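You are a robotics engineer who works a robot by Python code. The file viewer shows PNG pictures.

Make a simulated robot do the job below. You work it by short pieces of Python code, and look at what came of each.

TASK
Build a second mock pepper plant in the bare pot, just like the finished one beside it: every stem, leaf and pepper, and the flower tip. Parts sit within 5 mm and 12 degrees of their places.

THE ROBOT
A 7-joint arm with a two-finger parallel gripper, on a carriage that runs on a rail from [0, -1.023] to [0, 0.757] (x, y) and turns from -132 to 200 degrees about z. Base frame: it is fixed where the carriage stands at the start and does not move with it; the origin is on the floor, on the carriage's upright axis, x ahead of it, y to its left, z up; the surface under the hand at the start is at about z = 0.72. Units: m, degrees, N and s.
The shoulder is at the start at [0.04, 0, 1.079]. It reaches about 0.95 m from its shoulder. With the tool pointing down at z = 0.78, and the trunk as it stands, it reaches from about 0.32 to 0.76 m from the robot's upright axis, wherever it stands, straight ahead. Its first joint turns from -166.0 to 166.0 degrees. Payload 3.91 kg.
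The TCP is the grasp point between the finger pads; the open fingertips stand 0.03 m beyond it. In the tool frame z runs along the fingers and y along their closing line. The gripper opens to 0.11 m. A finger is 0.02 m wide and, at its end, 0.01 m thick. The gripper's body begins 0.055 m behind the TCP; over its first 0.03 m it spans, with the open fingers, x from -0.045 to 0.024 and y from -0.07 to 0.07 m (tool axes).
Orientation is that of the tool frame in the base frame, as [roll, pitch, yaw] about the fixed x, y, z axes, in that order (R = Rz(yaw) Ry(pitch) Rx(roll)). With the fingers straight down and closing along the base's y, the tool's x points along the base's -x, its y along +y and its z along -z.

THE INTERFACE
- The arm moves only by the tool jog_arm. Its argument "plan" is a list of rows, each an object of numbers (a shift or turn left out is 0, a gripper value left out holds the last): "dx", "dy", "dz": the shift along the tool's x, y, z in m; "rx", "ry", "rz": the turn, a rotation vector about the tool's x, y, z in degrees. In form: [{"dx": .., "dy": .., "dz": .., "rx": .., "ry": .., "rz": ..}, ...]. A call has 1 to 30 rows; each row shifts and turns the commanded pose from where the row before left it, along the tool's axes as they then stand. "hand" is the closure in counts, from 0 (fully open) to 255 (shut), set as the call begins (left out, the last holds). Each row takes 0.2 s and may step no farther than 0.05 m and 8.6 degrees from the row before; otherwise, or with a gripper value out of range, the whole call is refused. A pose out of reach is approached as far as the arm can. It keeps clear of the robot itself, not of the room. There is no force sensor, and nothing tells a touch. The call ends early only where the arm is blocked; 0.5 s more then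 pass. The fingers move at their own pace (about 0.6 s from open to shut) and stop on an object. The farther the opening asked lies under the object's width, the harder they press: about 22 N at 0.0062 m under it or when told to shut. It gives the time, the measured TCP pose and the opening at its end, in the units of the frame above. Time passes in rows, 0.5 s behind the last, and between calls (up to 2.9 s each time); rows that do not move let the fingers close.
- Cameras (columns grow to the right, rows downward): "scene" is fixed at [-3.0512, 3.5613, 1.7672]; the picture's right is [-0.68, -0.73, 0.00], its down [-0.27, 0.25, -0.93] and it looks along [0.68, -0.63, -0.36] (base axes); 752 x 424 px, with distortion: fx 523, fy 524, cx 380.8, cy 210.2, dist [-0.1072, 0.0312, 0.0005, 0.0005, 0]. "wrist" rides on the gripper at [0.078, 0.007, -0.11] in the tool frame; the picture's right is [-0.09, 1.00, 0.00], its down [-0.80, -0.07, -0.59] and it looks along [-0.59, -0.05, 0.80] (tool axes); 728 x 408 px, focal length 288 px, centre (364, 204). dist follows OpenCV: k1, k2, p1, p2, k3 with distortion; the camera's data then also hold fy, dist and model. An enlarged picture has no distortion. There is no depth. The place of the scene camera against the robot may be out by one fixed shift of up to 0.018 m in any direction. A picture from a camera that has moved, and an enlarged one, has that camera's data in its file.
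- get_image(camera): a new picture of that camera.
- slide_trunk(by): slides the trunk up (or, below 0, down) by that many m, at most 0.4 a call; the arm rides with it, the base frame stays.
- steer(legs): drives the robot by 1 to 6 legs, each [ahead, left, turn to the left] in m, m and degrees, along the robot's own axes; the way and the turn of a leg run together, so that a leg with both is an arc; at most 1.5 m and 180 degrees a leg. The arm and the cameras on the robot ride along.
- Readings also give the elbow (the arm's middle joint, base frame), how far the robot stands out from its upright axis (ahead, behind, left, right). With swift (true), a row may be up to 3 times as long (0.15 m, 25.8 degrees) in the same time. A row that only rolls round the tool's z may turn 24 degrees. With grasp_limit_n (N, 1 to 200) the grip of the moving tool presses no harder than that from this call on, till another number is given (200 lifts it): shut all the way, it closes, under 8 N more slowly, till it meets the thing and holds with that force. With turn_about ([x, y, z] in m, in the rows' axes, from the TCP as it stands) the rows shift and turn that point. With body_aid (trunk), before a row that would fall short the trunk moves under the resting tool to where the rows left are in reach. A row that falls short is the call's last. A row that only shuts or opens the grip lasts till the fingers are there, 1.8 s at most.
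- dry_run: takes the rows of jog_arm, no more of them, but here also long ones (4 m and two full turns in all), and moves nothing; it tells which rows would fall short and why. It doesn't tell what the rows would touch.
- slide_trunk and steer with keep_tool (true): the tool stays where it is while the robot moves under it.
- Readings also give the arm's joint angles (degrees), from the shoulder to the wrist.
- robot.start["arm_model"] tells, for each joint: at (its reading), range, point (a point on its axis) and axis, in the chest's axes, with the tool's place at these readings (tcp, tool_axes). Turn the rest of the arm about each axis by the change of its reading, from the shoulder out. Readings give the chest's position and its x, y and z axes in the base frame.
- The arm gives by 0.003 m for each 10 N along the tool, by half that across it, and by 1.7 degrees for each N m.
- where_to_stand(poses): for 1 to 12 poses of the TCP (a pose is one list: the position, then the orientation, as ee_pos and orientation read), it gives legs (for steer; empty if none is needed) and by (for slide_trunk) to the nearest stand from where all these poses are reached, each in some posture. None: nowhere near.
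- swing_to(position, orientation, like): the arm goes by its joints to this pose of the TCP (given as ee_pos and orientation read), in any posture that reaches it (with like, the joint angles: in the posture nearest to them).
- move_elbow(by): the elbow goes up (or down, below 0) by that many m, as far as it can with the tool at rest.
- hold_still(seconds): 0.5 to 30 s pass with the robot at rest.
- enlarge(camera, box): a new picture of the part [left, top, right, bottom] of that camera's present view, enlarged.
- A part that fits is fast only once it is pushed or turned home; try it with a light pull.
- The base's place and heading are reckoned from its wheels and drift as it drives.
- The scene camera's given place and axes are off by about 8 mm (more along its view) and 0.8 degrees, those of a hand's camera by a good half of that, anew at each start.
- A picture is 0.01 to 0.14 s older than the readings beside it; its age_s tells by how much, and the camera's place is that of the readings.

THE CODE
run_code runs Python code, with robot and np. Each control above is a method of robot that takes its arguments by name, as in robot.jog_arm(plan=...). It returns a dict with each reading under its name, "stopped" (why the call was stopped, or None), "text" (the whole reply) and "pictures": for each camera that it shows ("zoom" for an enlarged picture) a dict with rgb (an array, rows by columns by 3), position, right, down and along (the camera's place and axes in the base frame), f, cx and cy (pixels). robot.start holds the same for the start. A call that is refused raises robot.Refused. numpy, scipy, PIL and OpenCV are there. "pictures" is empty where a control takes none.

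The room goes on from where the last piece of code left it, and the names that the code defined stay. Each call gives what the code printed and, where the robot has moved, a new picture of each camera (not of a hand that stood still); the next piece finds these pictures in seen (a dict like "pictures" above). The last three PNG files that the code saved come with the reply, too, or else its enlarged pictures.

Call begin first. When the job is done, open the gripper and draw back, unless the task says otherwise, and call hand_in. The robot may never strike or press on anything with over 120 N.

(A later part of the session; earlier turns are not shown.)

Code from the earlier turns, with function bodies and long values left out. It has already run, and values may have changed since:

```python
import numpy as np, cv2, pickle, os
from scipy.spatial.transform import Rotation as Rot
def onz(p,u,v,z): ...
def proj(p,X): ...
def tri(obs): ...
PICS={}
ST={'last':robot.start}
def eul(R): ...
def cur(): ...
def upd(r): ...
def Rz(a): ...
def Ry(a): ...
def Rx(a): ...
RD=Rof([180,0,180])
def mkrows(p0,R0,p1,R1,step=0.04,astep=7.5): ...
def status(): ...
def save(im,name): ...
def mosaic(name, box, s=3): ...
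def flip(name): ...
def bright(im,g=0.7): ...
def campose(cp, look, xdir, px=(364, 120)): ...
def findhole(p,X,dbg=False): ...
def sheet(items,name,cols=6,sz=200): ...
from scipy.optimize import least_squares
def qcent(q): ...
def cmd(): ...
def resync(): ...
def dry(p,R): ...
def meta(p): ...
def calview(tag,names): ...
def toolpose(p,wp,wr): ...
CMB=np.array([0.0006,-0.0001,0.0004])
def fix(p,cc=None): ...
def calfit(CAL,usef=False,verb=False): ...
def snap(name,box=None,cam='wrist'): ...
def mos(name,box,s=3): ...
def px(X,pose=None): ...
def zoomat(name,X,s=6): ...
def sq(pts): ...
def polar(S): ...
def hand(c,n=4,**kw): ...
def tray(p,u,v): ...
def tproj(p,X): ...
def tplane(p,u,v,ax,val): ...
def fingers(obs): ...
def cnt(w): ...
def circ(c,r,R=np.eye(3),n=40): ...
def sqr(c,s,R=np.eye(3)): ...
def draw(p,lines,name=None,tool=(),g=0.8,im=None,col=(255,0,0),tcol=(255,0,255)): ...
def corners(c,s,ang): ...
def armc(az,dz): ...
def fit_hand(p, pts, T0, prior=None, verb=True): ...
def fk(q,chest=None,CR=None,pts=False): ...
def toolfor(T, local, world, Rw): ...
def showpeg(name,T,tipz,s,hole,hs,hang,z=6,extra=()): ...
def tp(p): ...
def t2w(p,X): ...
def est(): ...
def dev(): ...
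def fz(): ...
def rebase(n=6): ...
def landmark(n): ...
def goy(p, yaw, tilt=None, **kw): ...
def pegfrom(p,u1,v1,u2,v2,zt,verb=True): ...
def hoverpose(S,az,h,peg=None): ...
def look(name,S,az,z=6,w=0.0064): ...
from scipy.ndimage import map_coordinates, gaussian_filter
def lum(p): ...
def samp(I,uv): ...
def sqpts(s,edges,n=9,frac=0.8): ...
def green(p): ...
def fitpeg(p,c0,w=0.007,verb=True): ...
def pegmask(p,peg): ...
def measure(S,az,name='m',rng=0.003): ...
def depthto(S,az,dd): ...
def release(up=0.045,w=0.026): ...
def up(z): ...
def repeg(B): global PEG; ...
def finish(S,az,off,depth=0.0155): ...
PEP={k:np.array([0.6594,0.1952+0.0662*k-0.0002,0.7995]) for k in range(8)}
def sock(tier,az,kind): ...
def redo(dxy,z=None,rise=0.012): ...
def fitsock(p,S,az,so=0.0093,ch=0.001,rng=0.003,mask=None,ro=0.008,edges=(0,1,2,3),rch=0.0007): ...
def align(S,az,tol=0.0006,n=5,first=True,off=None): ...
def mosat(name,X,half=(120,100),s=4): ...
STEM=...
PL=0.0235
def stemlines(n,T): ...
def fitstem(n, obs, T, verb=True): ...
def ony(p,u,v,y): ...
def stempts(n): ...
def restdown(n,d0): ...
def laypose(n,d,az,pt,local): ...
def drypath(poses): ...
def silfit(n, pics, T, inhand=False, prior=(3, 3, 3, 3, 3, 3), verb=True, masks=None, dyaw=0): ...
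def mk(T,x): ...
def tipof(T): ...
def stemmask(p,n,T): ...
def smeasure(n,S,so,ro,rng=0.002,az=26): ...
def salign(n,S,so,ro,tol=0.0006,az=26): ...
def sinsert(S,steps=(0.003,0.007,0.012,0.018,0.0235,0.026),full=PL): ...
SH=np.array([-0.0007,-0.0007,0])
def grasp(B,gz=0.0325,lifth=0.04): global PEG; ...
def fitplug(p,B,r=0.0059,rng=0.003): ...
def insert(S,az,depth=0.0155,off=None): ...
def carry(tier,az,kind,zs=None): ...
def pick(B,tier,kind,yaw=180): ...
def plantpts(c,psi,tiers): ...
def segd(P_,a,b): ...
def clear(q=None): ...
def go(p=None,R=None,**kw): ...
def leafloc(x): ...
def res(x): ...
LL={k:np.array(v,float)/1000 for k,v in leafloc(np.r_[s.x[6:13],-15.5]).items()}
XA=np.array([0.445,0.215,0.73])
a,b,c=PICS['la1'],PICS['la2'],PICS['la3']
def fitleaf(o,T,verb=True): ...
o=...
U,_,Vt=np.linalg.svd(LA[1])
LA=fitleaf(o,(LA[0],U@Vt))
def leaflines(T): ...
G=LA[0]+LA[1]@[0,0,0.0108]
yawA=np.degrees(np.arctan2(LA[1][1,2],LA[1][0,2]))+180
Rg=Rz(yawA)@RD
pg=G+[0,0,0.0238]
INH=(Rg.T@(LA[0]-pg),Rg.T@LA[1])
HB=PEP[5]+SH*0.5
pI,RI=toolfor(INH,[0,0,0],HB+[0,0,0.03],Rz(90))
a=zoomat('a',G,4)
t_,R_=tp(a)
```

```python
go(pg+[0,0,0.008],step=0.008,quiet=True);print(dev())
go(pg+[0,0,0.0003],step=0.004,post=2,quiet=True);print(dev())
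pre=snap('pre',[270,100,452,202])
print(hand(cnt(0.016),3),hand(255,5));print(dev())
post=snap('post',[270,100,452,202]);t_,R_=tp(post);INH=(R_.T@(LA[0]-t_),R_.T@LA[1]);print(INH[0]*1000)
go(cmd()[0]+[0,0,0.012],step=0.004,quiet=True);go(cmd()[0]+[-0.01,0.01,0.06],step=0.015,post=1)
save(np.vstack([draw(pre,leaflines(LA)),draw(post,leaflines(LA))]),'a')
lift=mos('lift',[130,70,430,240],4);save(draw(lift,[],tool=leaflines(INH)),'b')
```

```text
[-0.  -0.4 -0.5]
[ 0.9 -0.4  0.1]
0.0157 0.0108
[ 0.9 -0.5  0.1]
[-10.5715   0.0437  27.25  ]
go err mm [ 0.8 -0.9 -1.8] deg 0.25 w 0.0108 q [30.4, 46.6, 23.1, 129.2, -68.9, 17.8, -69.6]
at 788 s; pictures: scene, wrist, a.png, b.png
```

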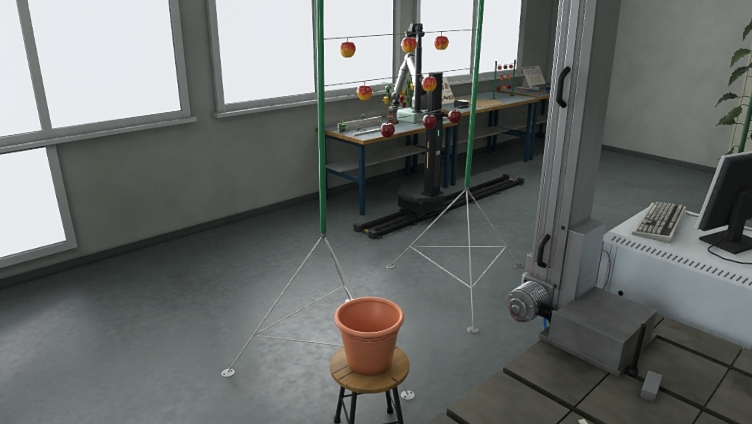

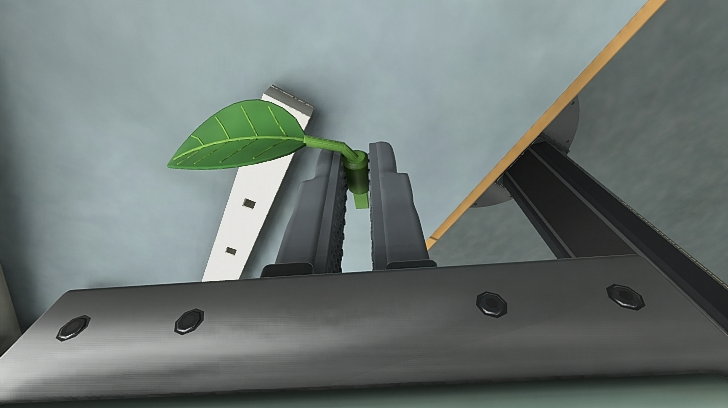

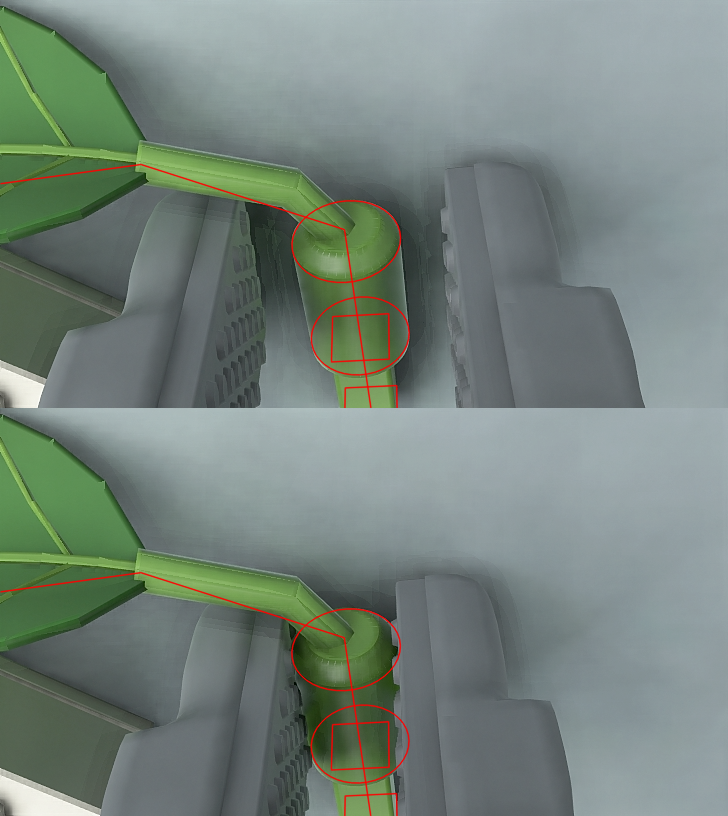

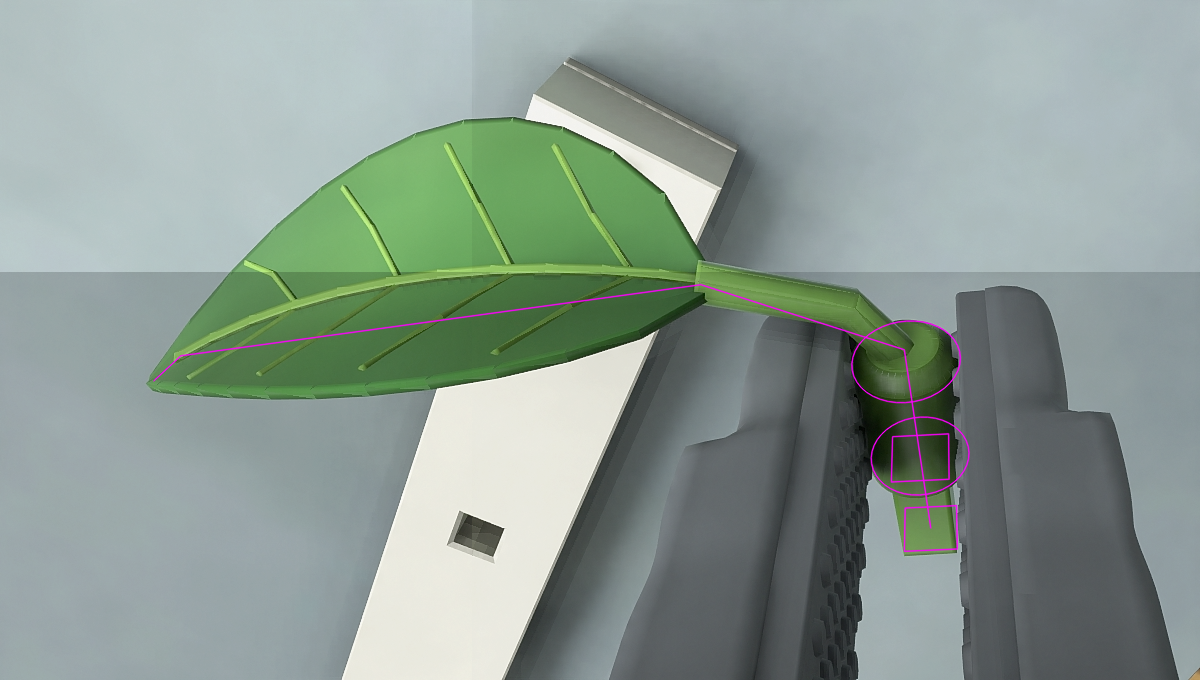

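```python
INH=(INH[0]+INH[1]@[0,0.0003,-0.0003],INH[1])
pI,RI=toolfor(INH,[0,0,-0.0155],HB+[0,0,0.018],Rz(90))
for p,R in [([0.40,0.24,0.88],Rg),([0.45,0.42,0.92],Rz(150)@RD),([0.56,0.50,0.92],Rz(165)@Ry(40)@RD),(pI+[-0.02,0,0.045],RI)]: go(p,R)
go(pI,RI,step=0.012,post=2);ST['yaw']=180
def lmask(p,T):
    L=leaflines(T);m=np.ones(p['rgb'].shape[:2],np.uint8)
    for A in (np.vstack([L[2],L[3]]),np.vstack([L[0],L[1]])): cv2.fillConvexPoly(m,cv2.convexHull(tproj(p,A).astype(np.int32)),0)
    m=cv2.erode(m,np.ones((7,7),np.uint8))
    return lambda uv: map_coordinates(m,[uv[...,1],uv[...,0]],order=0,mode='nearest')
def lmeasure(S,rng=0.003):
    p=zoomat('m',S+[0,0,0.006],6)
    Sm,am,sc=fitsock(p,S,0,0.0093,0.001,ro=None,rng=rng,mask=lmask(p,INH))
    off=Sm-t2w(p,INH[0]+INH[1]@[0,0,-0.0155]);print('sock-pred',((Sm-S)*1000).round(2)[:2],'az',round(am,1),'score',round(sc,2),'sock-peg',(off*1000).round(2))
    return Sm,off,draw(p,[sqr(Sm,0.0093,Rz(am))],tool=leaflines(INH)[:3])
S,off,im=lmeasure(HB);save(im,'a')
r=robot.enlarge(camera='scene',box=[325,90,405,140]);save(r['pictures']['zoom'],'b')
```

```text
go err mm [ 0.9 -0.6 -0.5] deg 0.25 w 0.0108 q [34.4, 39.5, 32.3, 132.8, -59.4, 23.3, -74.6]
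go err mm [-1.1 -0.2 -1. ] deg 0.25 w 0.0108 q [18.4, 44.3, 46.8, 120.1, -53.6, 39.3, -84.7]
go err mm [ 0.6  0.1 -0.5] deg 0.22 w 0.0108 q [-12.5, 46.3, 25.9, 112.3, -103.9, 44.7, -45.1]
go err mm [-0.7  0.2 -0.7] deg 0.25 w 0.0108 q [-16.9, 59.5, 18.4, 110.0, -149.3, 67.2, -20.9]
go err mm [ 1.4  0.2 -1.6] deg 0.22 w 0.0108 q [-17.2, 66.5, 16.4, 103.0, -152.2, 66.2, -19.9]
sock-pred [1.18 0.42] az -0.0 score 0.71 sock-peg [  0.45   0.17 -16.32]
at 795 s; pictures: scene, wrist, a.png, b.png
```

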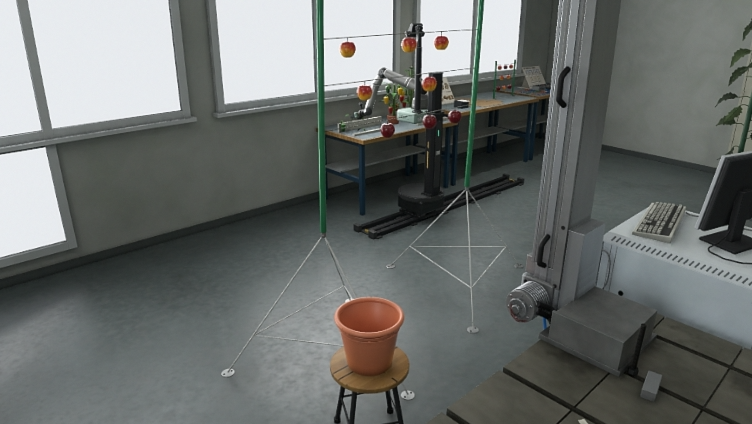

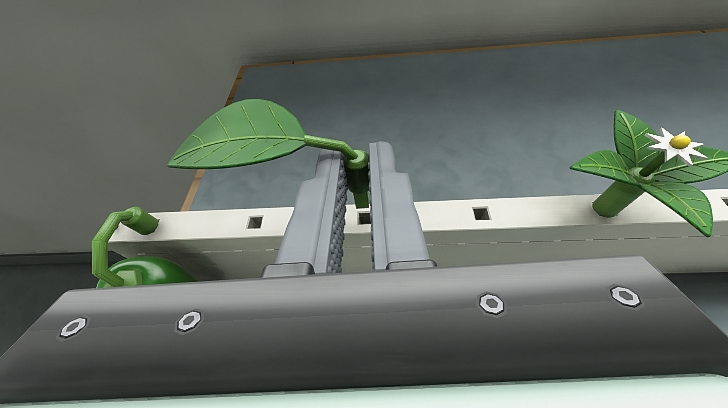

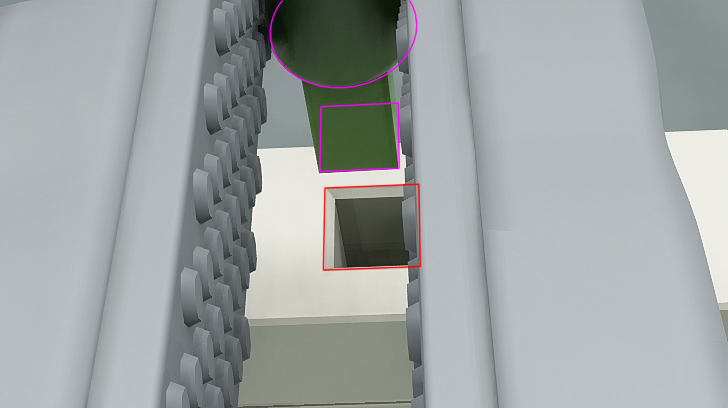

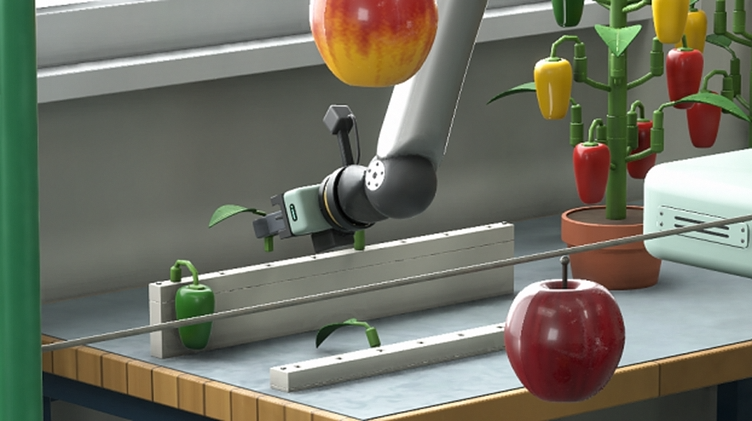

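```python
fz_=min((INH[1].T@(np.array([x,0,0.03])-INH[0]))[2] for x in(-.01,.01));print('finger low corner in leaf z',fz_)
z=cmd()[0][2]+off[2]+0.003;ims=[]
go(np.r_[cmd()[0][:2]+off[:2]*0.8,z],step=0.006,post=1,quiet=True)
for i in range(4):
    S,off,im=lmeasure(S,0.0018);ims.append(im[20:390,190:540])
    if np.abs(off[:2]).max()<0.00055 or i==3: break
    redo(off[:2]*0.55,z)
save(np.hstack(ims),'al')
pegt=INH[0]+INH[1]@[0,0,-0.0155]
if np.abs(off[:2]).max()<0.0008:
    z0=cmd()[0][2]+off[2];d0=dev()[2]
    for dd in (0.002,0.005,0.009,0.0155+fz_-0.001):
        go(np.r_[cmd()[0][:2],z0-dd],step=0.0025,quiet=True,post=1);d=dev()
        print(dd,'real',round((S[2]-(est()+cur()[1]@pegt)[2])*1000,1),d)
        if d[2]-d0>2.2: print('JAM');break
    a=zoomat('a',S+[0,0,0.006],5);draw(a,[],'a',tool=leaflines(INH)[:2])
```

```text
finger low corner in leaf z -9.226404385720058e-05
sock-pred [ 0.48 -0.58] az 1.1 score 0.45 sock-peg [ 0.57 -0.04 -3.82]
sock-pred [-0.48  0.56] az 0.5 score 0.44 sock-peg [ 0.64 -0.09 -3.8 ]
sock-pred [ 0.21 -0.31] az -0.3 score 0.44 sock-peg [ 0.34  0.01 -3.67]
0.002 real 2.0 [ 0.3 -0.6 -0.7]
0.005 real 5.5 [ 0.5 -1.1 -1.1]
0.009 real 10.2 [ 0.9 -0.1 -1.8]
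0.014407735956142798 real 14.0 [ 1.  -0.1 -0.2]
at 802 s; pictures: scene, wrist, al.png, a.png
```

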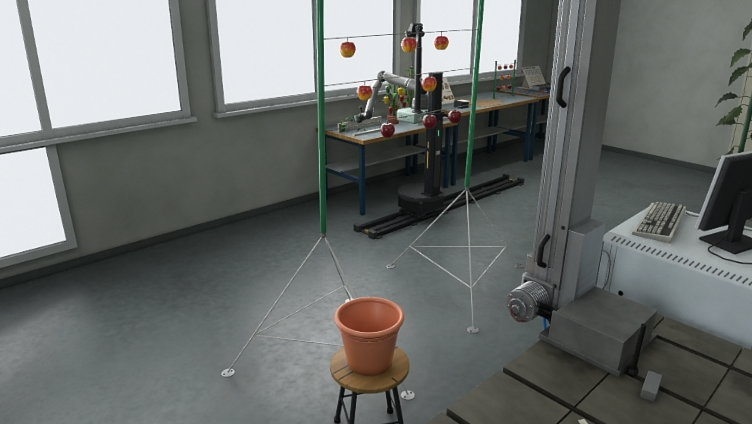

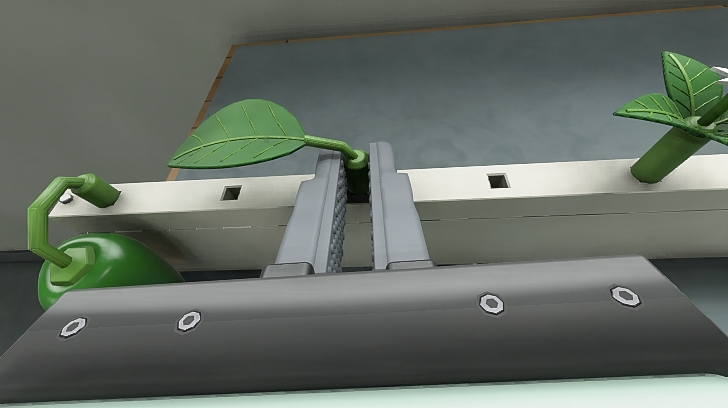

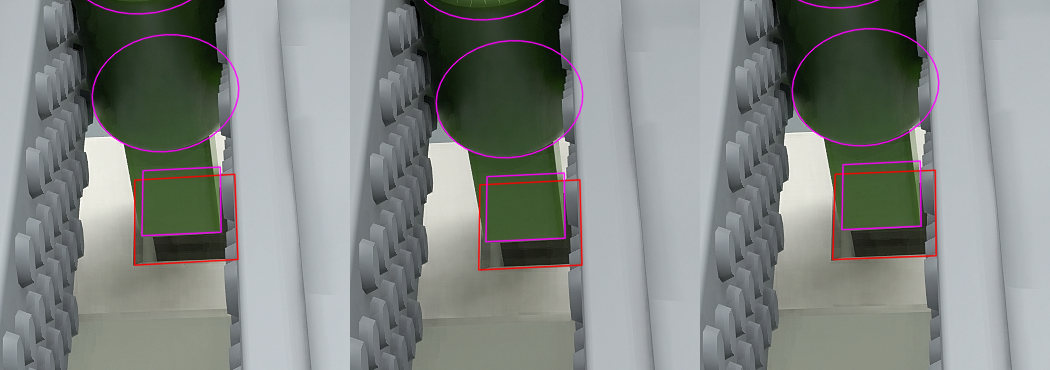

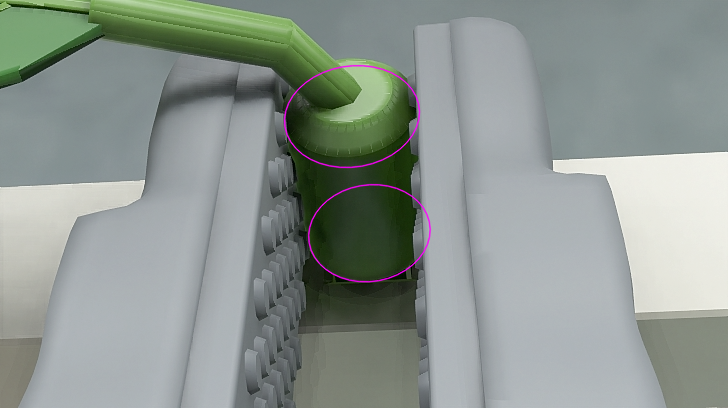

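```python
hand(cnt(0.021),4)
go(cmd()[0]-RI[:,2]*0.03,step=0.006,quiet=True,post=1)
a=zoomat('a',S+[0,0.01,0.012],3);save(bright(a,.8),'a');HA=S.copy()
go(cmd()[0]+[-0.03,0,0.08],quiet=True)
go([0.52,0.48,0.96],Rz(150)@Ry(15)@RD,quiet=True)
go([0.45,0.45,1.0],Rz(75)@RD,quiet=True)
go([0.36,0.40,1.10],RD,quiet=True);ST['yaw']=0;hand(0,1)
status();print(ST['last']['elbow'],ST['last']['stands out'])
```

```text
t 813.7 pos [0.3598, 0.4006, 1.0994] ori [180.0, 0.0, 179.8] w 0.1098 q [8.2, 1.9, 30.3, 129.6, -1.3, 48.8, 23.4] base [-0.0015, 0.2715, 0.0] stopped None
[0.0844, 0.2851, 1.5128] [0.417, 0.209, 0.694, 1.507]
at 814 s; pictures: scene, wrist, a.png
```

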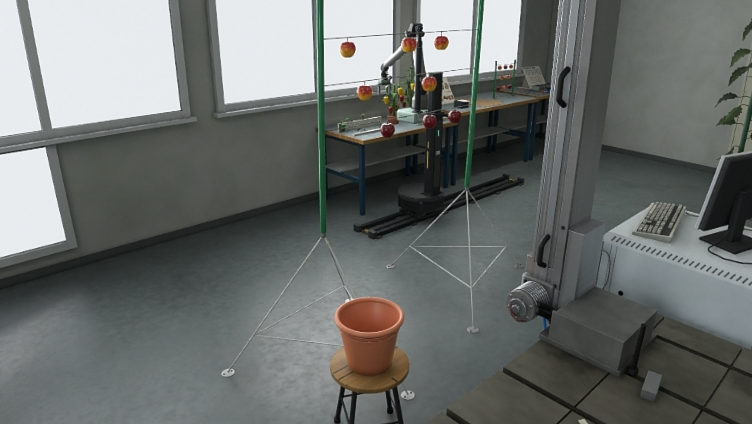

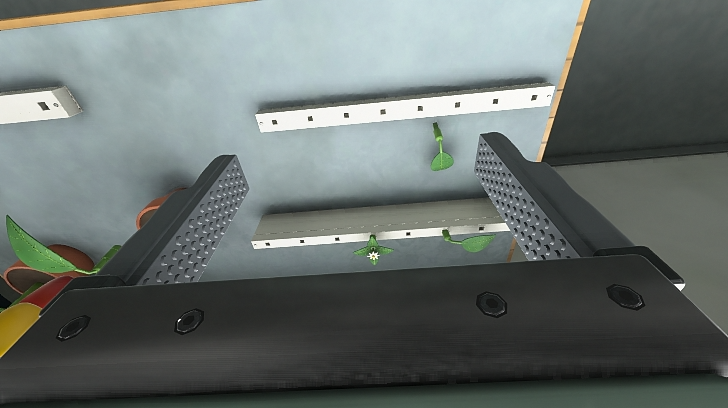

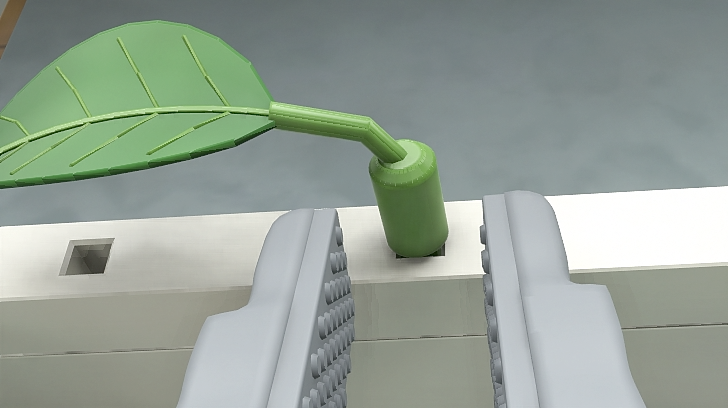

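```python
def rebase(n=6):
    ps=[];Rs=[]
    for i in range(n):
        s=0.005*(1 if i%2==0 else -1);a_=np.random.RandomState(i).choice([-1.5,1.5],3)
        row=dict(dx=s,dy=s,dz=-s)
        upd(robot.jog_arm(plan=[dict(rx=a_[0]),dict(rx=-a_[0]),dict(ry=a_[1]),dict(ry=-a_[1]),row,{k:-v for k,v in row.items()},dict(dx=0.)]))
        ps.append(est());Rs.append(cur()[1])
    ST['cmd']=(np.mean(ps,0)+CMB,Rot.from_matrix(Rs).mean().as_matrix());print('rebased',ST['cmd'][0],eul(ST['cmd'][1]),np.std(ps,0)*1000)
r=upd(robot.steer(legs=[[0,-0.50,0]]));print(r['robot x, y, heading'],r['stopped'])
rebase()
X4=np.array([0.485,-0.385,0.735])
go([0.40,-0.33,0.98],RD,quiet=True)
go([0.47,-0.40,0.88],Ry(12)@RD,post=2);print(clear())
y1=mosat('y1',X4,(130,100),4);save(bright(y1,.8),'a')
go([0.46,-0.44,0.87],Rz(60)@RD,post=2)
y2=mosat('y2',X4,(130,100),4);save(bright(y2,.8),'b')
go([0.44,-0.33,0.87],Rz(-70)@RD,post=2);print(clear())
y3=mosat('y3',X4,(130,100),4);save(bright(y3,.8),'c')
```

```text
[-0.002, -0.2322, 0.2] None
rebased [ 0.3598 -0.1021  1.0997] [179.8667  -0.2    179.7333] [0.2525 0.2855 0.1685]
go err mm [0.7 0.7 1.1] deg 0.41 w 0.1098 q [26.8, 45.2, 8.7, 106.3, -15.5, 40.9, -7.0]
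{'upper': np.float64(0.34), 'fore': np.float64(0.052), 'wrist': np.float64(0.052), 'elbow': array([ 0.31, -0.36,  1.38])}
go err mm [ 0.3  0.7 -0.7] deg 0.22 w 0.1098 q [44.9, 45.6, 22.3, 112.4, -34.3, 28.5, -57.7]
go err mm [ 0.2 -0.4 -0.4] deg 0.1 w 0.1098 q [8.1, 39.0, -7.1, 123.4, 14.3, 18.2, 42.9]
{'upper': np.float64(0.356), 'fore': np.float64(0.119), 'wrist': np.float64(0.091), 'elbow': array([ 0.3 , -0.27,  1.41])}
at 837 s; pictures: scene, wrist, a.png, b.png, c.png
```

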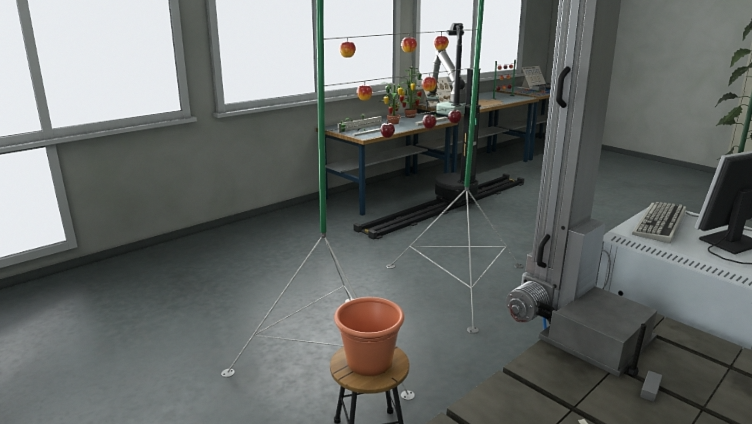

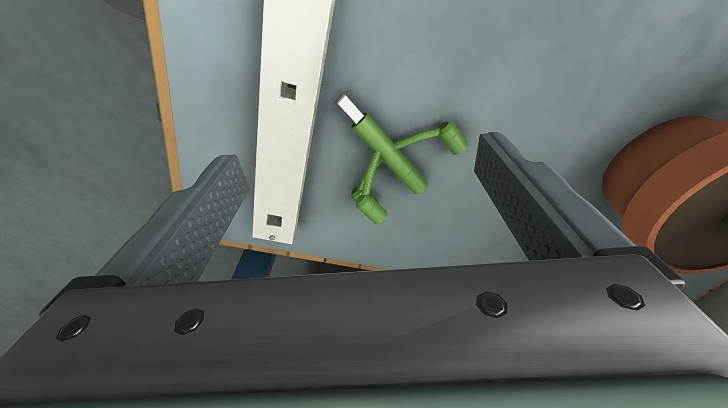

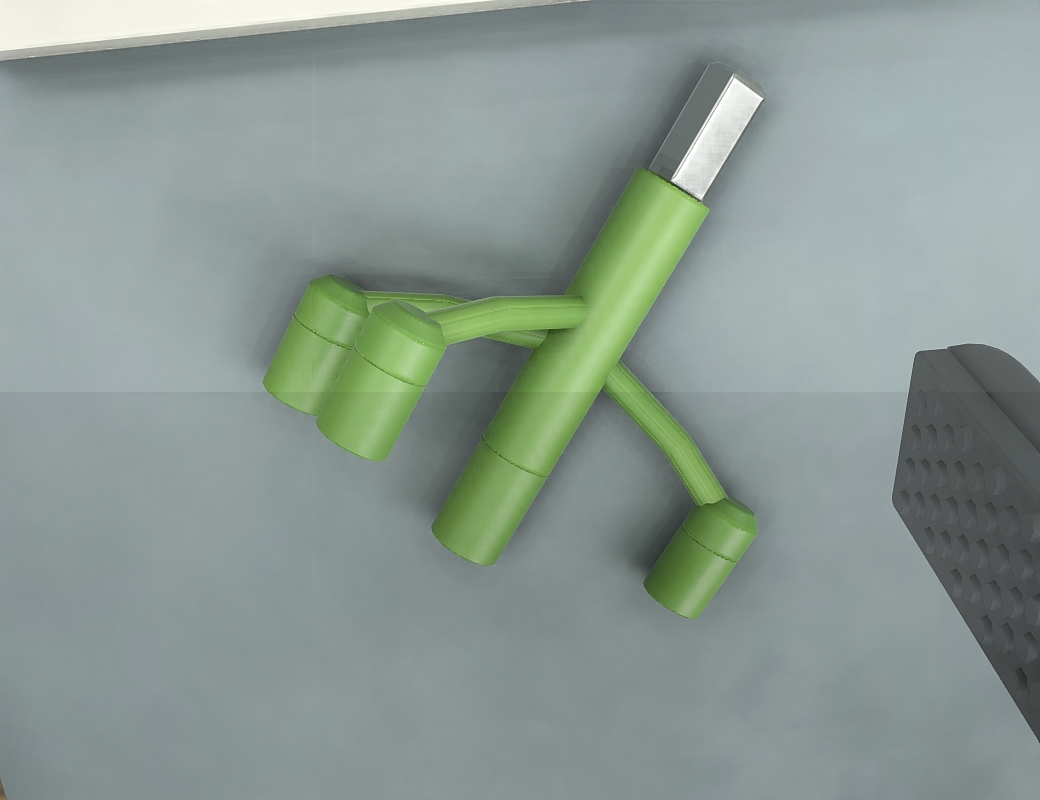

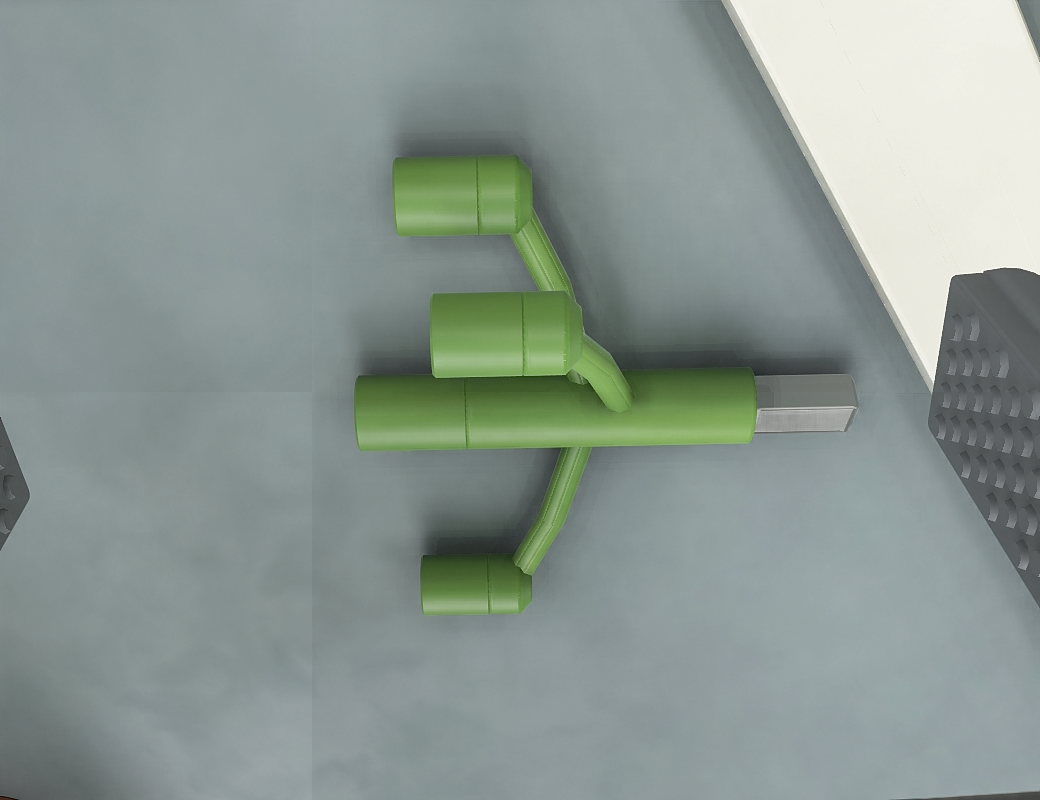

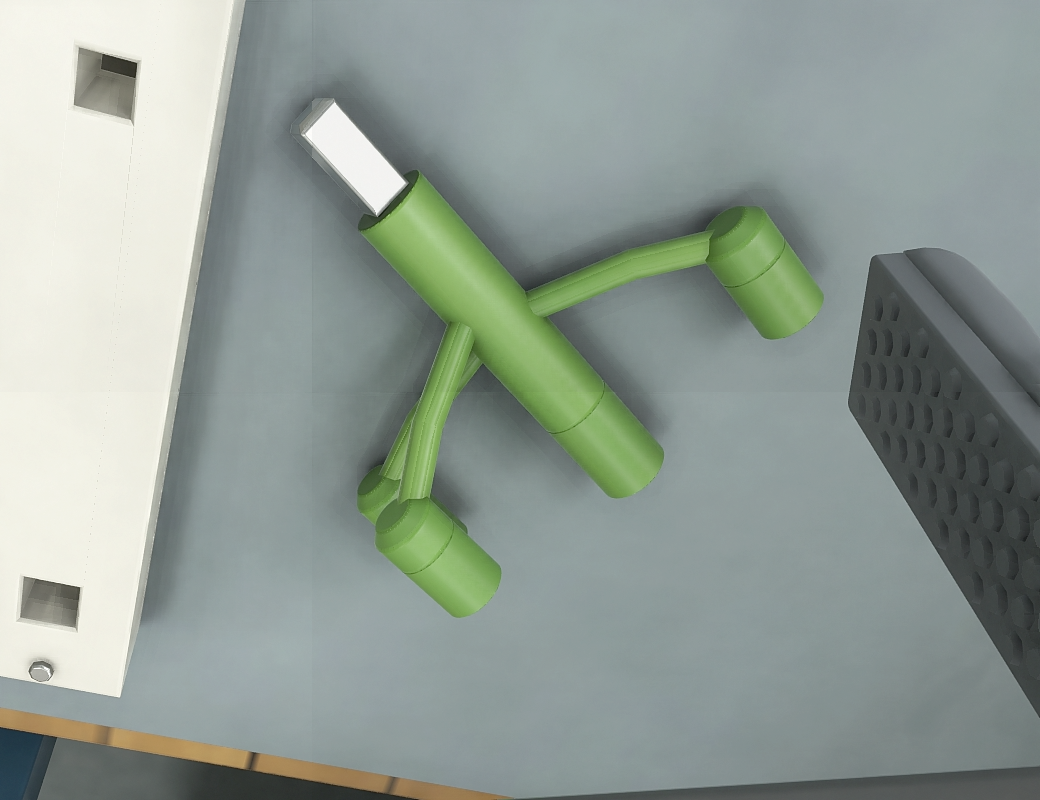

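```python
o={'top':[(y1,463,544),(y2,359,413),(y3,637,472)],'bot':[(y1,675,188),(y2,752,405),(y3,390,201)],
'P':[(y1,351,440),(y2,435,335),(y3,476,592)],'La':[(y1,292,397),(y2,398,197)],'Lb':[(y1,670,600),(y2,424,585),(y3,797,315)]}
Q={k:tri(v) for k,v in o.items()}
for k in Q: print(k,Q[k])
ax=Q['top'][0]-Q['bot'][0];print('L',np.linalg.norm(ax));ax/=np.linalg.norm(ax)
hx=np.cross([0,0,1],ax);hx/=np.linalg.norm(hx);hy=np.cross(ax,hx)
for k in 'P','La','Lb':
    d=Q[k][0]-Q['top'][0];print(k,'r',np.hypot(d@hx,d@hy)*1000,'ang',np.degrees(np.arctan2(d@hy,d@hx)),'dz',d@ax*1000)
STEM[4]['r']=0.0088;STEM[4]['pw']=0.009
loc={'top':[0,0,0],'bot':[0,0,-.09],'P':armc(250,-.0205),'La':armc(295,-.012),'Lb':armc(115,-.012)}
T4=fitstem(4,[(p,u,v,loc[k]) for k in loc for p,u,v in o[k]],(Q['top'][0],np.stack([hx,hy,ax],1)@Rz(-115)))
T4=silfit(4,[y1,y2,y3],T4);print(T4)
save(np.hstack([draw(y1,stemlines(4,T4))[30:680,230:800],draw(y3,stemlines(4,T4))[30:680,260:860]]),'a')
```

```text
top (array([ 0.5203, -0.4007,  0.7275]), [0.2, 0.5, 0.6])
bot (array([ 0.4453, -0.3503,  0.7283]), [0.4, 0.8, 0.4])
P (array([ 0.4832, -0.4193,  0.763 ]), [0.3, 0.6, 0.3])
La (array([ 0.4817, -0.4356,  0.7276]), [0.4, 0.4])
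Lb (array([ 0.5384, -0.3522,  0.7285]), [0.0, 0.8, 0.9])
L 0.09032945529132992
P r 50.63770607991392 ang 135.65362918544628 dz -20.70910049015834
La r 50.526135344709935 ang 179.9356561776805 dz -12.599303759443266
Lb r 50.31412413825709 ang 1.0236003918561491 dz -11.991777725709065
[-0.26  0.01  0.29  1.01 -0.56 -0.11] [-1. -0. -1.  2. -3. -1. -0. -1. -3.  3. -2.  0. -0. -2. -2.  2. -1. -2.  2. -0. -2.  2. -1. -0. -2.  2. -5. -0.]
silfit [ 0.19 -0.   -0.39 -0.06  0.09  0.17] n 525 med 0.66 mad 1.13
(array([ 0.5203, -0.4006,  0.7274]), array([[-0.2344,  0.5051,  0.8306],
       [-0.3317,  0.7616, -0.5568],
       [-0.9138, -0.406 , -0.011 ]]))
at 837 s; pictures: a.png
```

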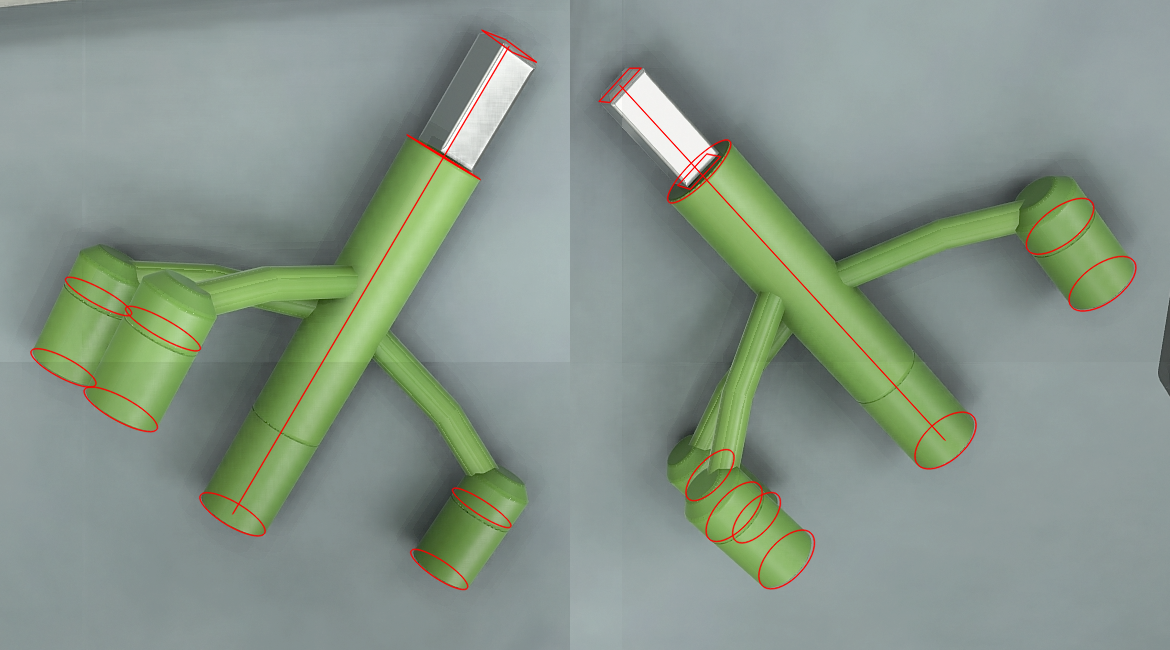

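```python
print('rack edge',onz(y3,236,0,0.7485),onz(y3,121,696,0.7485),onz(y3,107,83,0.7485),onz(y3,50,603,0.7485))
ax=T4[1][:,2];G=T4[0]-0.078*ax;yaw4=np.degrees(np.arctan2(ax[1],ax[0]))+180;Rg=Rz(yaw4)@RD;pg=np.r_[G[:2],0.7525];print(G,yaw4)
INH=(Rg.T@(T4[0]-pg),Rg.T@T4[1])
def proppose(xe,y,s0=0.032,zr=0.7485,zt=0.72):
    R0=Rz(180-(yaw4-180))@T4[1]
    R0=Rot.align_vectors([[-1,0,0],[0,1,0]],[R0[:,2],R0@armc(295,0)*np.sign((R0@armc(295,0))[1])],weights=[np.inf,1])[0].as_matrix()@R0
    for e in np.arange(15,30,0.05):
        R=Ry(e)@R0;n=Ry(e)@[0,0,1]
        t=np.array([xe,y,zr])+n*0.0088+R[:,2]*s0
        if (t+sqr([0,0,-0.09-PL+0.0004],0.0085)@R.T)[:,2].min()<zt: return (t,R),e
TP,e=proppose(0.4085,-0.17);print(TP[0],TP[1][:,2],e)
pL,RL=toolfor(INH,[0,0,0],*TP);print(pL,eul(RL),[(pL+RL@[x,0,0.03])[2].round(4) for x in(-.01,.01)])
path=[([0.44,-0.35,0.88],Rz(40)@RD),([0.45,-0.357,0.85],Rg),(pg,Rg),(pg+[0,0,0.12],Rg),([0.43,-0.27,0.88],Rz(70)@RD),(pL+[-0.03,0,0.08],RL),(pL,RL)]
d=drypath(path);print(d)
if d.startswith('every'):
    hand(cnt(0.03),1)
    for p,R in path[:2]: go(p,R,quiet=True)
    go(pg+[0,0,0.045],step=0.015,post=2);print(clear())
    a=zoomat('a',G,3);draw(a,stemlines(4,T4),'a');t_,R_=tp(a);print(R_.T@(G-t_)*1000)
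```

```text
rack edge [ 0.4097 -0.3156  0.7485] [ 0.4096 -0.4866  0.7485] [ 0.3899 -0.335   0.7485] [ 0.3896 -0.4597  0.7485]
[ 0.4555 -0.3572  0.7282] 146.16405895585348
[ 0.3824 -0.17    0.769 ] [-0.9219 -0.      0.3875] 22.80000000000011
[ 0.464  -0.1704  0.7611] [ 178.9505  -23.4302 -179.9875] [np.float64(0.7296), np.float64(0.7375)]
20
every row is in reach
go err mm [1.9 0.3 2.3] deg 0.28 w 0.0303 q [43.1, 56.6, 30.1, 116.2, -67.4, 26.7, -106.3]
{'upper': np.float64(0.321), 'fore': np.float64(0.099), 'wrist': np.float64(0.077), 'elbow': array([ 0.3 , -0.44,  1.32])}
[-0.7717  1.1723 70.4791]
at 846 s; pictures: scene, wrist, a.png
```

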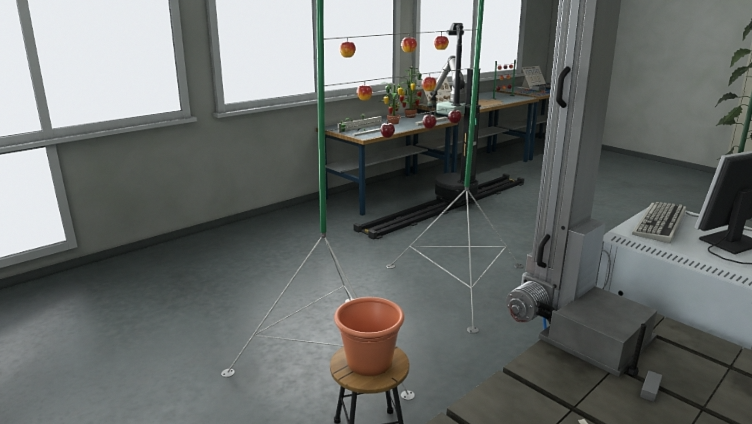

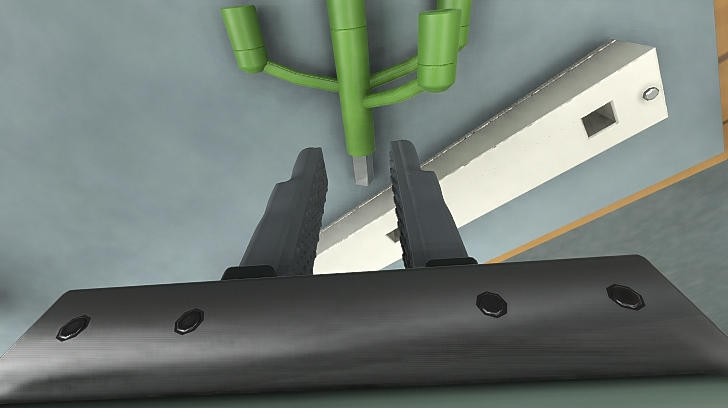

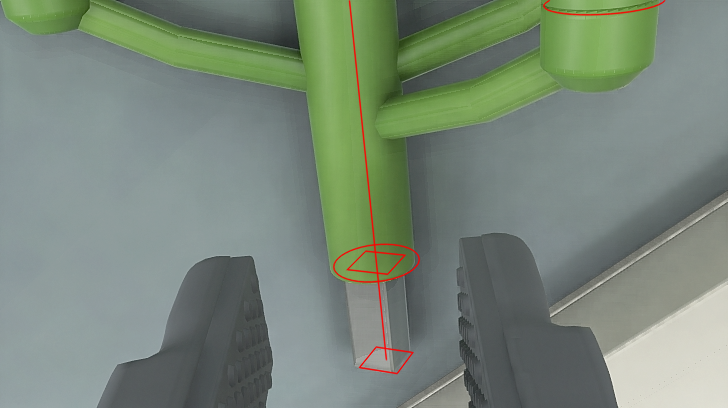

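```python
go(pg+[0,0,0.008],step=0.01,quiet=True);print(dev())
go(pg+[0,0,-0.0005],step=0.004,post=2,quiet=True);print(dev())
print(hand(cnt(0.022),3),hand(255,5));print(dev())
post=snap('post');t_,R_=tp(post);INH=(R_.T@(T4[0]-t_),R_.T@T4[1]);INH[0][1]=0;print(INH[0]*1000)
go(cmd()[0]+[0,0,0.012],step=0.004,quiet=True);go(cmd()[0]+[0,0,0.09],step=0.02,post=1)
lift=snap('lift');im1=draw(lift,[],tool=stemlines(4,INH))
TP,e=proppose(0.4093,-0.17);pL,RL=toolfor(INH,[0,0,0],*TP)
for p,R in [([0.42,-0.34,0.88],Rz(110)@RD),([0.42,-0.25,0.88],Rz(40)@RD),(pL+[-0.02,0,0.08],RL)]: go(p,R,quiet=True);print(clear())
go(pL+[0,0,0.012],step=0.012,post=2);ST['yaw']=0;print(clear(),dev())
b=snap('b');save(np.vstack([im1,draw(b,[[[0.4093,-0.3,0.7485],[0.4093,-0.05,0.7485]]],tool=stemlines(4,INH))]),'a')
```

```text
[ 0.8 -1.1  1.4]
[ 0.8 -0.3  2.1]
0.0217 0.0162
[ 0.8 -0.3  1.7]
[78.1498  0.     25.1288]
go err mm [ 0.9 -0.5  1.7] deg 0.28 w 0.0162 q [48.2, 50.0, 37.0, 119.0, -60.1, 31.9, -112.5]
{'upper': np.float64(0.401), 'fore': np.float64(0.138), 'wrist': np.float64(0.116), 'elbow': array([ 0.25, -0.4 ,  1.4 ])}
{'upper': np.float64(0.378), 'fore': np.float64(0.158), 'wrist': np.float64(0.119), 'elbow': array([ 0.29, -0.29,  1.42])}
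{'upper': np.float64(0.275), 'fore': np.float64(0.064), 'wrist': np.float64(0.07), 'elbow': array([ 0.36, -0.24,  1.34])}
go err mm [-0.8 -0.6  1.9] deg 0.48 w 0.0162 q [1.5, 61.4, 9.8, 99.0, -8.9, 43.7, 12.9]
{'upper': np.float64(0.214), 'fore': np.float64(0.056), 'wrist': np.float64(0.056), 'elbow': array([ 0.39, -0.23,  1.28])} [-0.3 -1.2  1.8]
at 861 s; pictures: scene, wrist, a.png
```

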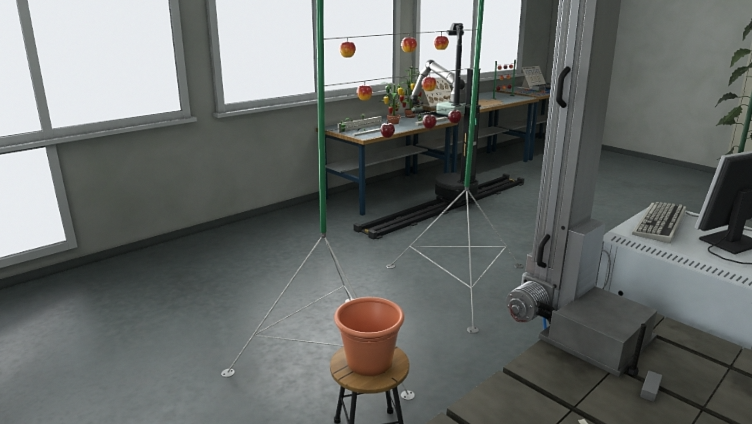

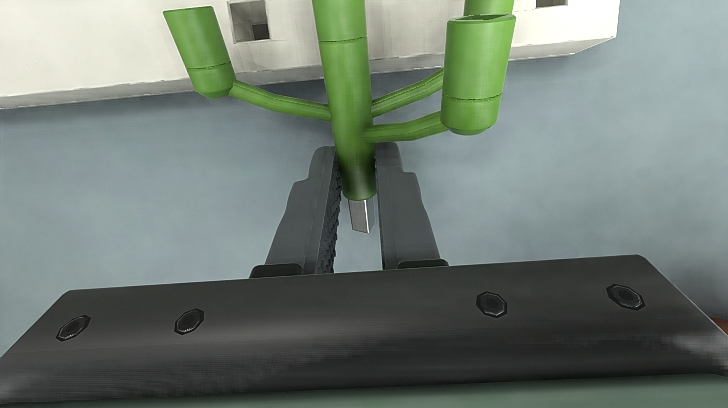

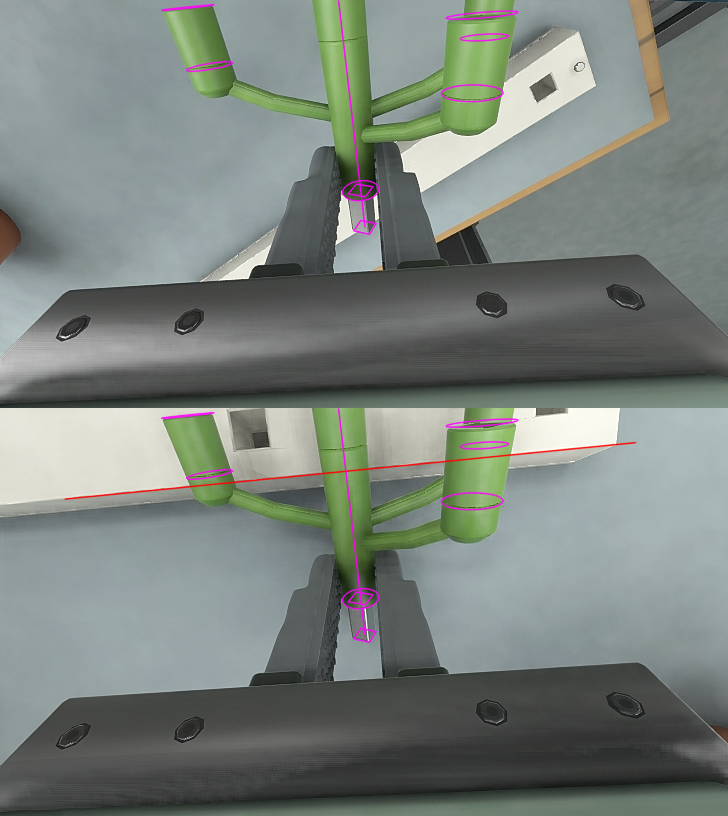

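```python
d0=dev()[2]
for h in (0.005,0.002,0.0,-0.0015,-0.003):
    go(pL+[0,0,h],step=0.003,quiet=True,post=1);d=dev();print(h,d,round((est()[2]-pL[2])*1000,1))
    if d[2]-d0>1.3: break
print(hand(cnt(0.03),5))
upd(robot.hold_still(seconds=1.0))
go(cmd()[0]+[0.005,0,0.05],step=0.01,quiet=True)
go([0.42,-0.17,0.88],Ry(15)@RD,post=2);hand(0)
XC=TP[0]-0.05*TP[1][:,2]
v1=mosat('v1',XC,(140,110),4);TP2=silfit(4,[v1],TP,prior=(3,3,0.7,2,1,3));draw(v1,stemlines(4,TP2),'a');print(TP2[0],TP2[1][:,2])
```

```text
0.005 [-0.1 -1.2  0.6] 5.2
0.002 [ 0.6 -0.8  1.5] 3.1
0.0 [ 0.1 -0.7  1.7] 1.3
-0.0015 [-0.1 -0.6  2.8] 0.9
go err mm [ 0.3 -0.   3.6] deg 0.43 w 0.0162 q [1.3, 63.0, 9.6, 98.0, -9.0, 42.9, 12.9]
-0.003 [ 0.7 -0.6  4.4] 1.0
0.0301
go err mm [-0.1 -1.4 -0.3] deg 0.22 w 0.0301 q [1.3, 40.5, 10.4, 119.3, -8.3, 35.7, 14.9]
silfit [ 6.69 -8.9  -3.17  2.52 -2.08  8.93] n 191 med 1.0 mad 1.06
[ 0.3899 -0.1837  0.7647] [-0.9228 -0.1603  0.3504]
at 871 s; pictures: scene, wrist, a.png
```

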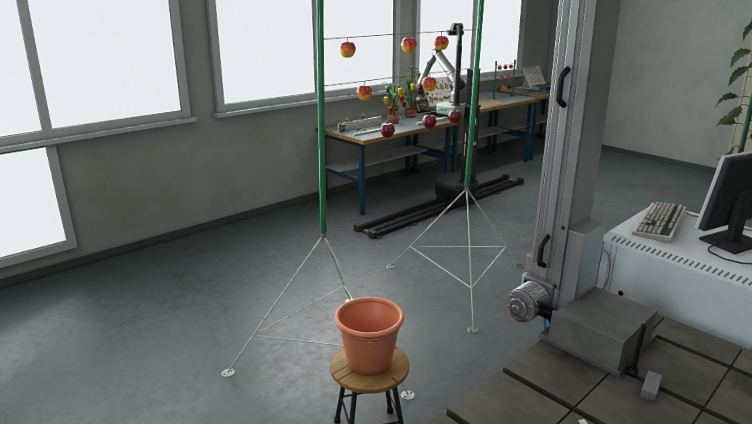

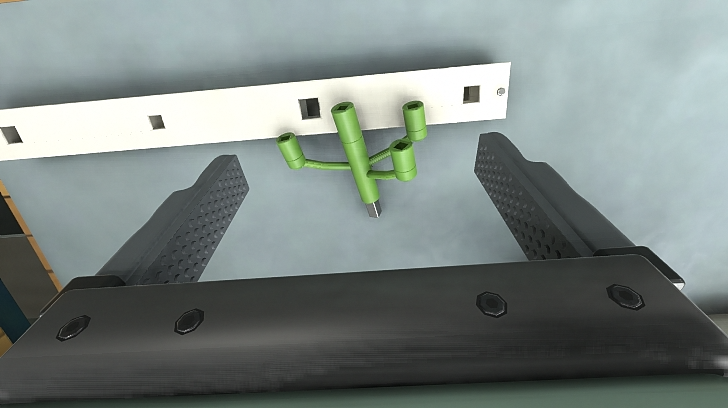

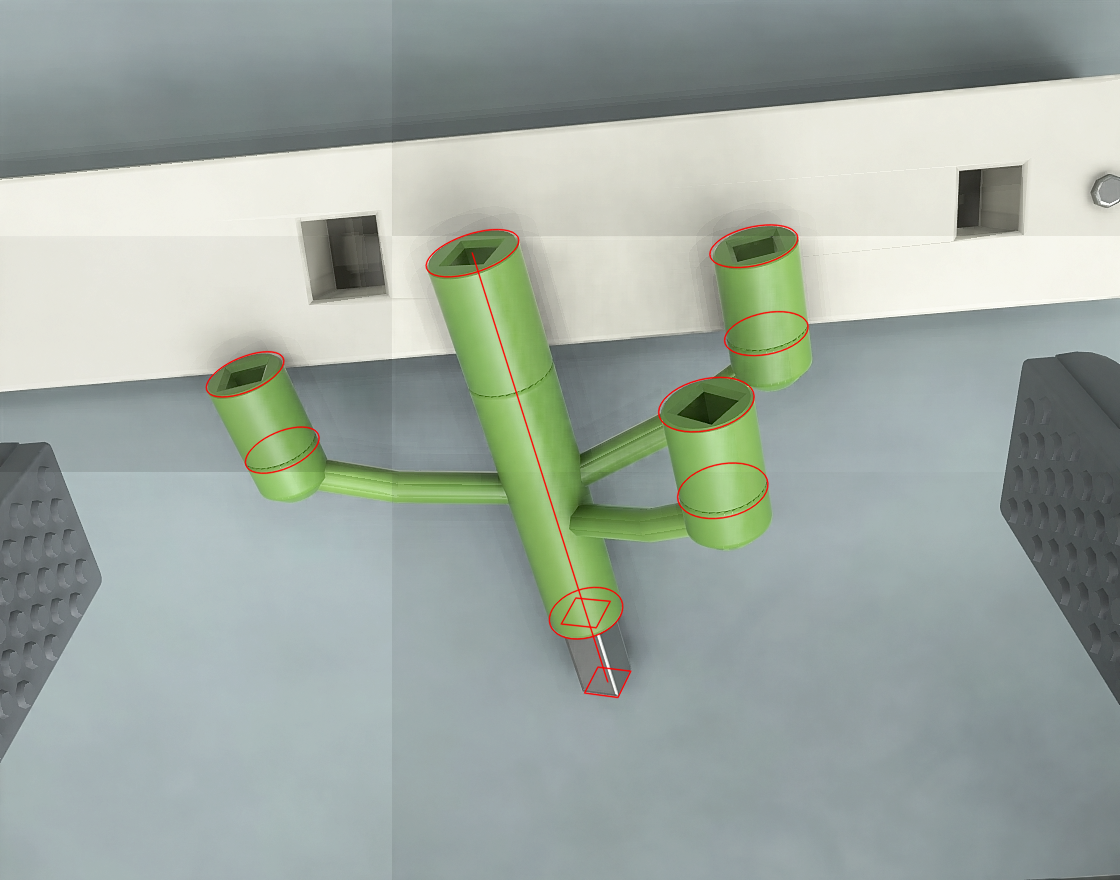

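```python
upd(robot.hold_still(seconds=2))
v1b=mosat('v1b',XC,(140,110),4);TP3=silfit(4,[v1b],TP2,prior=(3,3,3,3,3,3));draw(v1b,stemlines(4,TP2),'a');print(TP3[0],TP3[1][:,2]);status()
```

```text
silfit [-0.   -0.    0.05  0.04 -0.02  0.  ] n 191 med 0.95 mad 1.01
[ 0.3899 -0.1837  0.7648] [-0.9229 -0.1606  0.35  ]
t 873.1 pos [0.4196, -0.1712, 0.8799] ori [-179.9, -14.8, -180.0] w 0.11 q [1.3, 40.5, 10.4, 119.3, -8.3, 35.8, 14.9] base [-0.0021, -0.2326, 0.2] stopped None
at 873 s; pictures: scene, wrist, a.png
```

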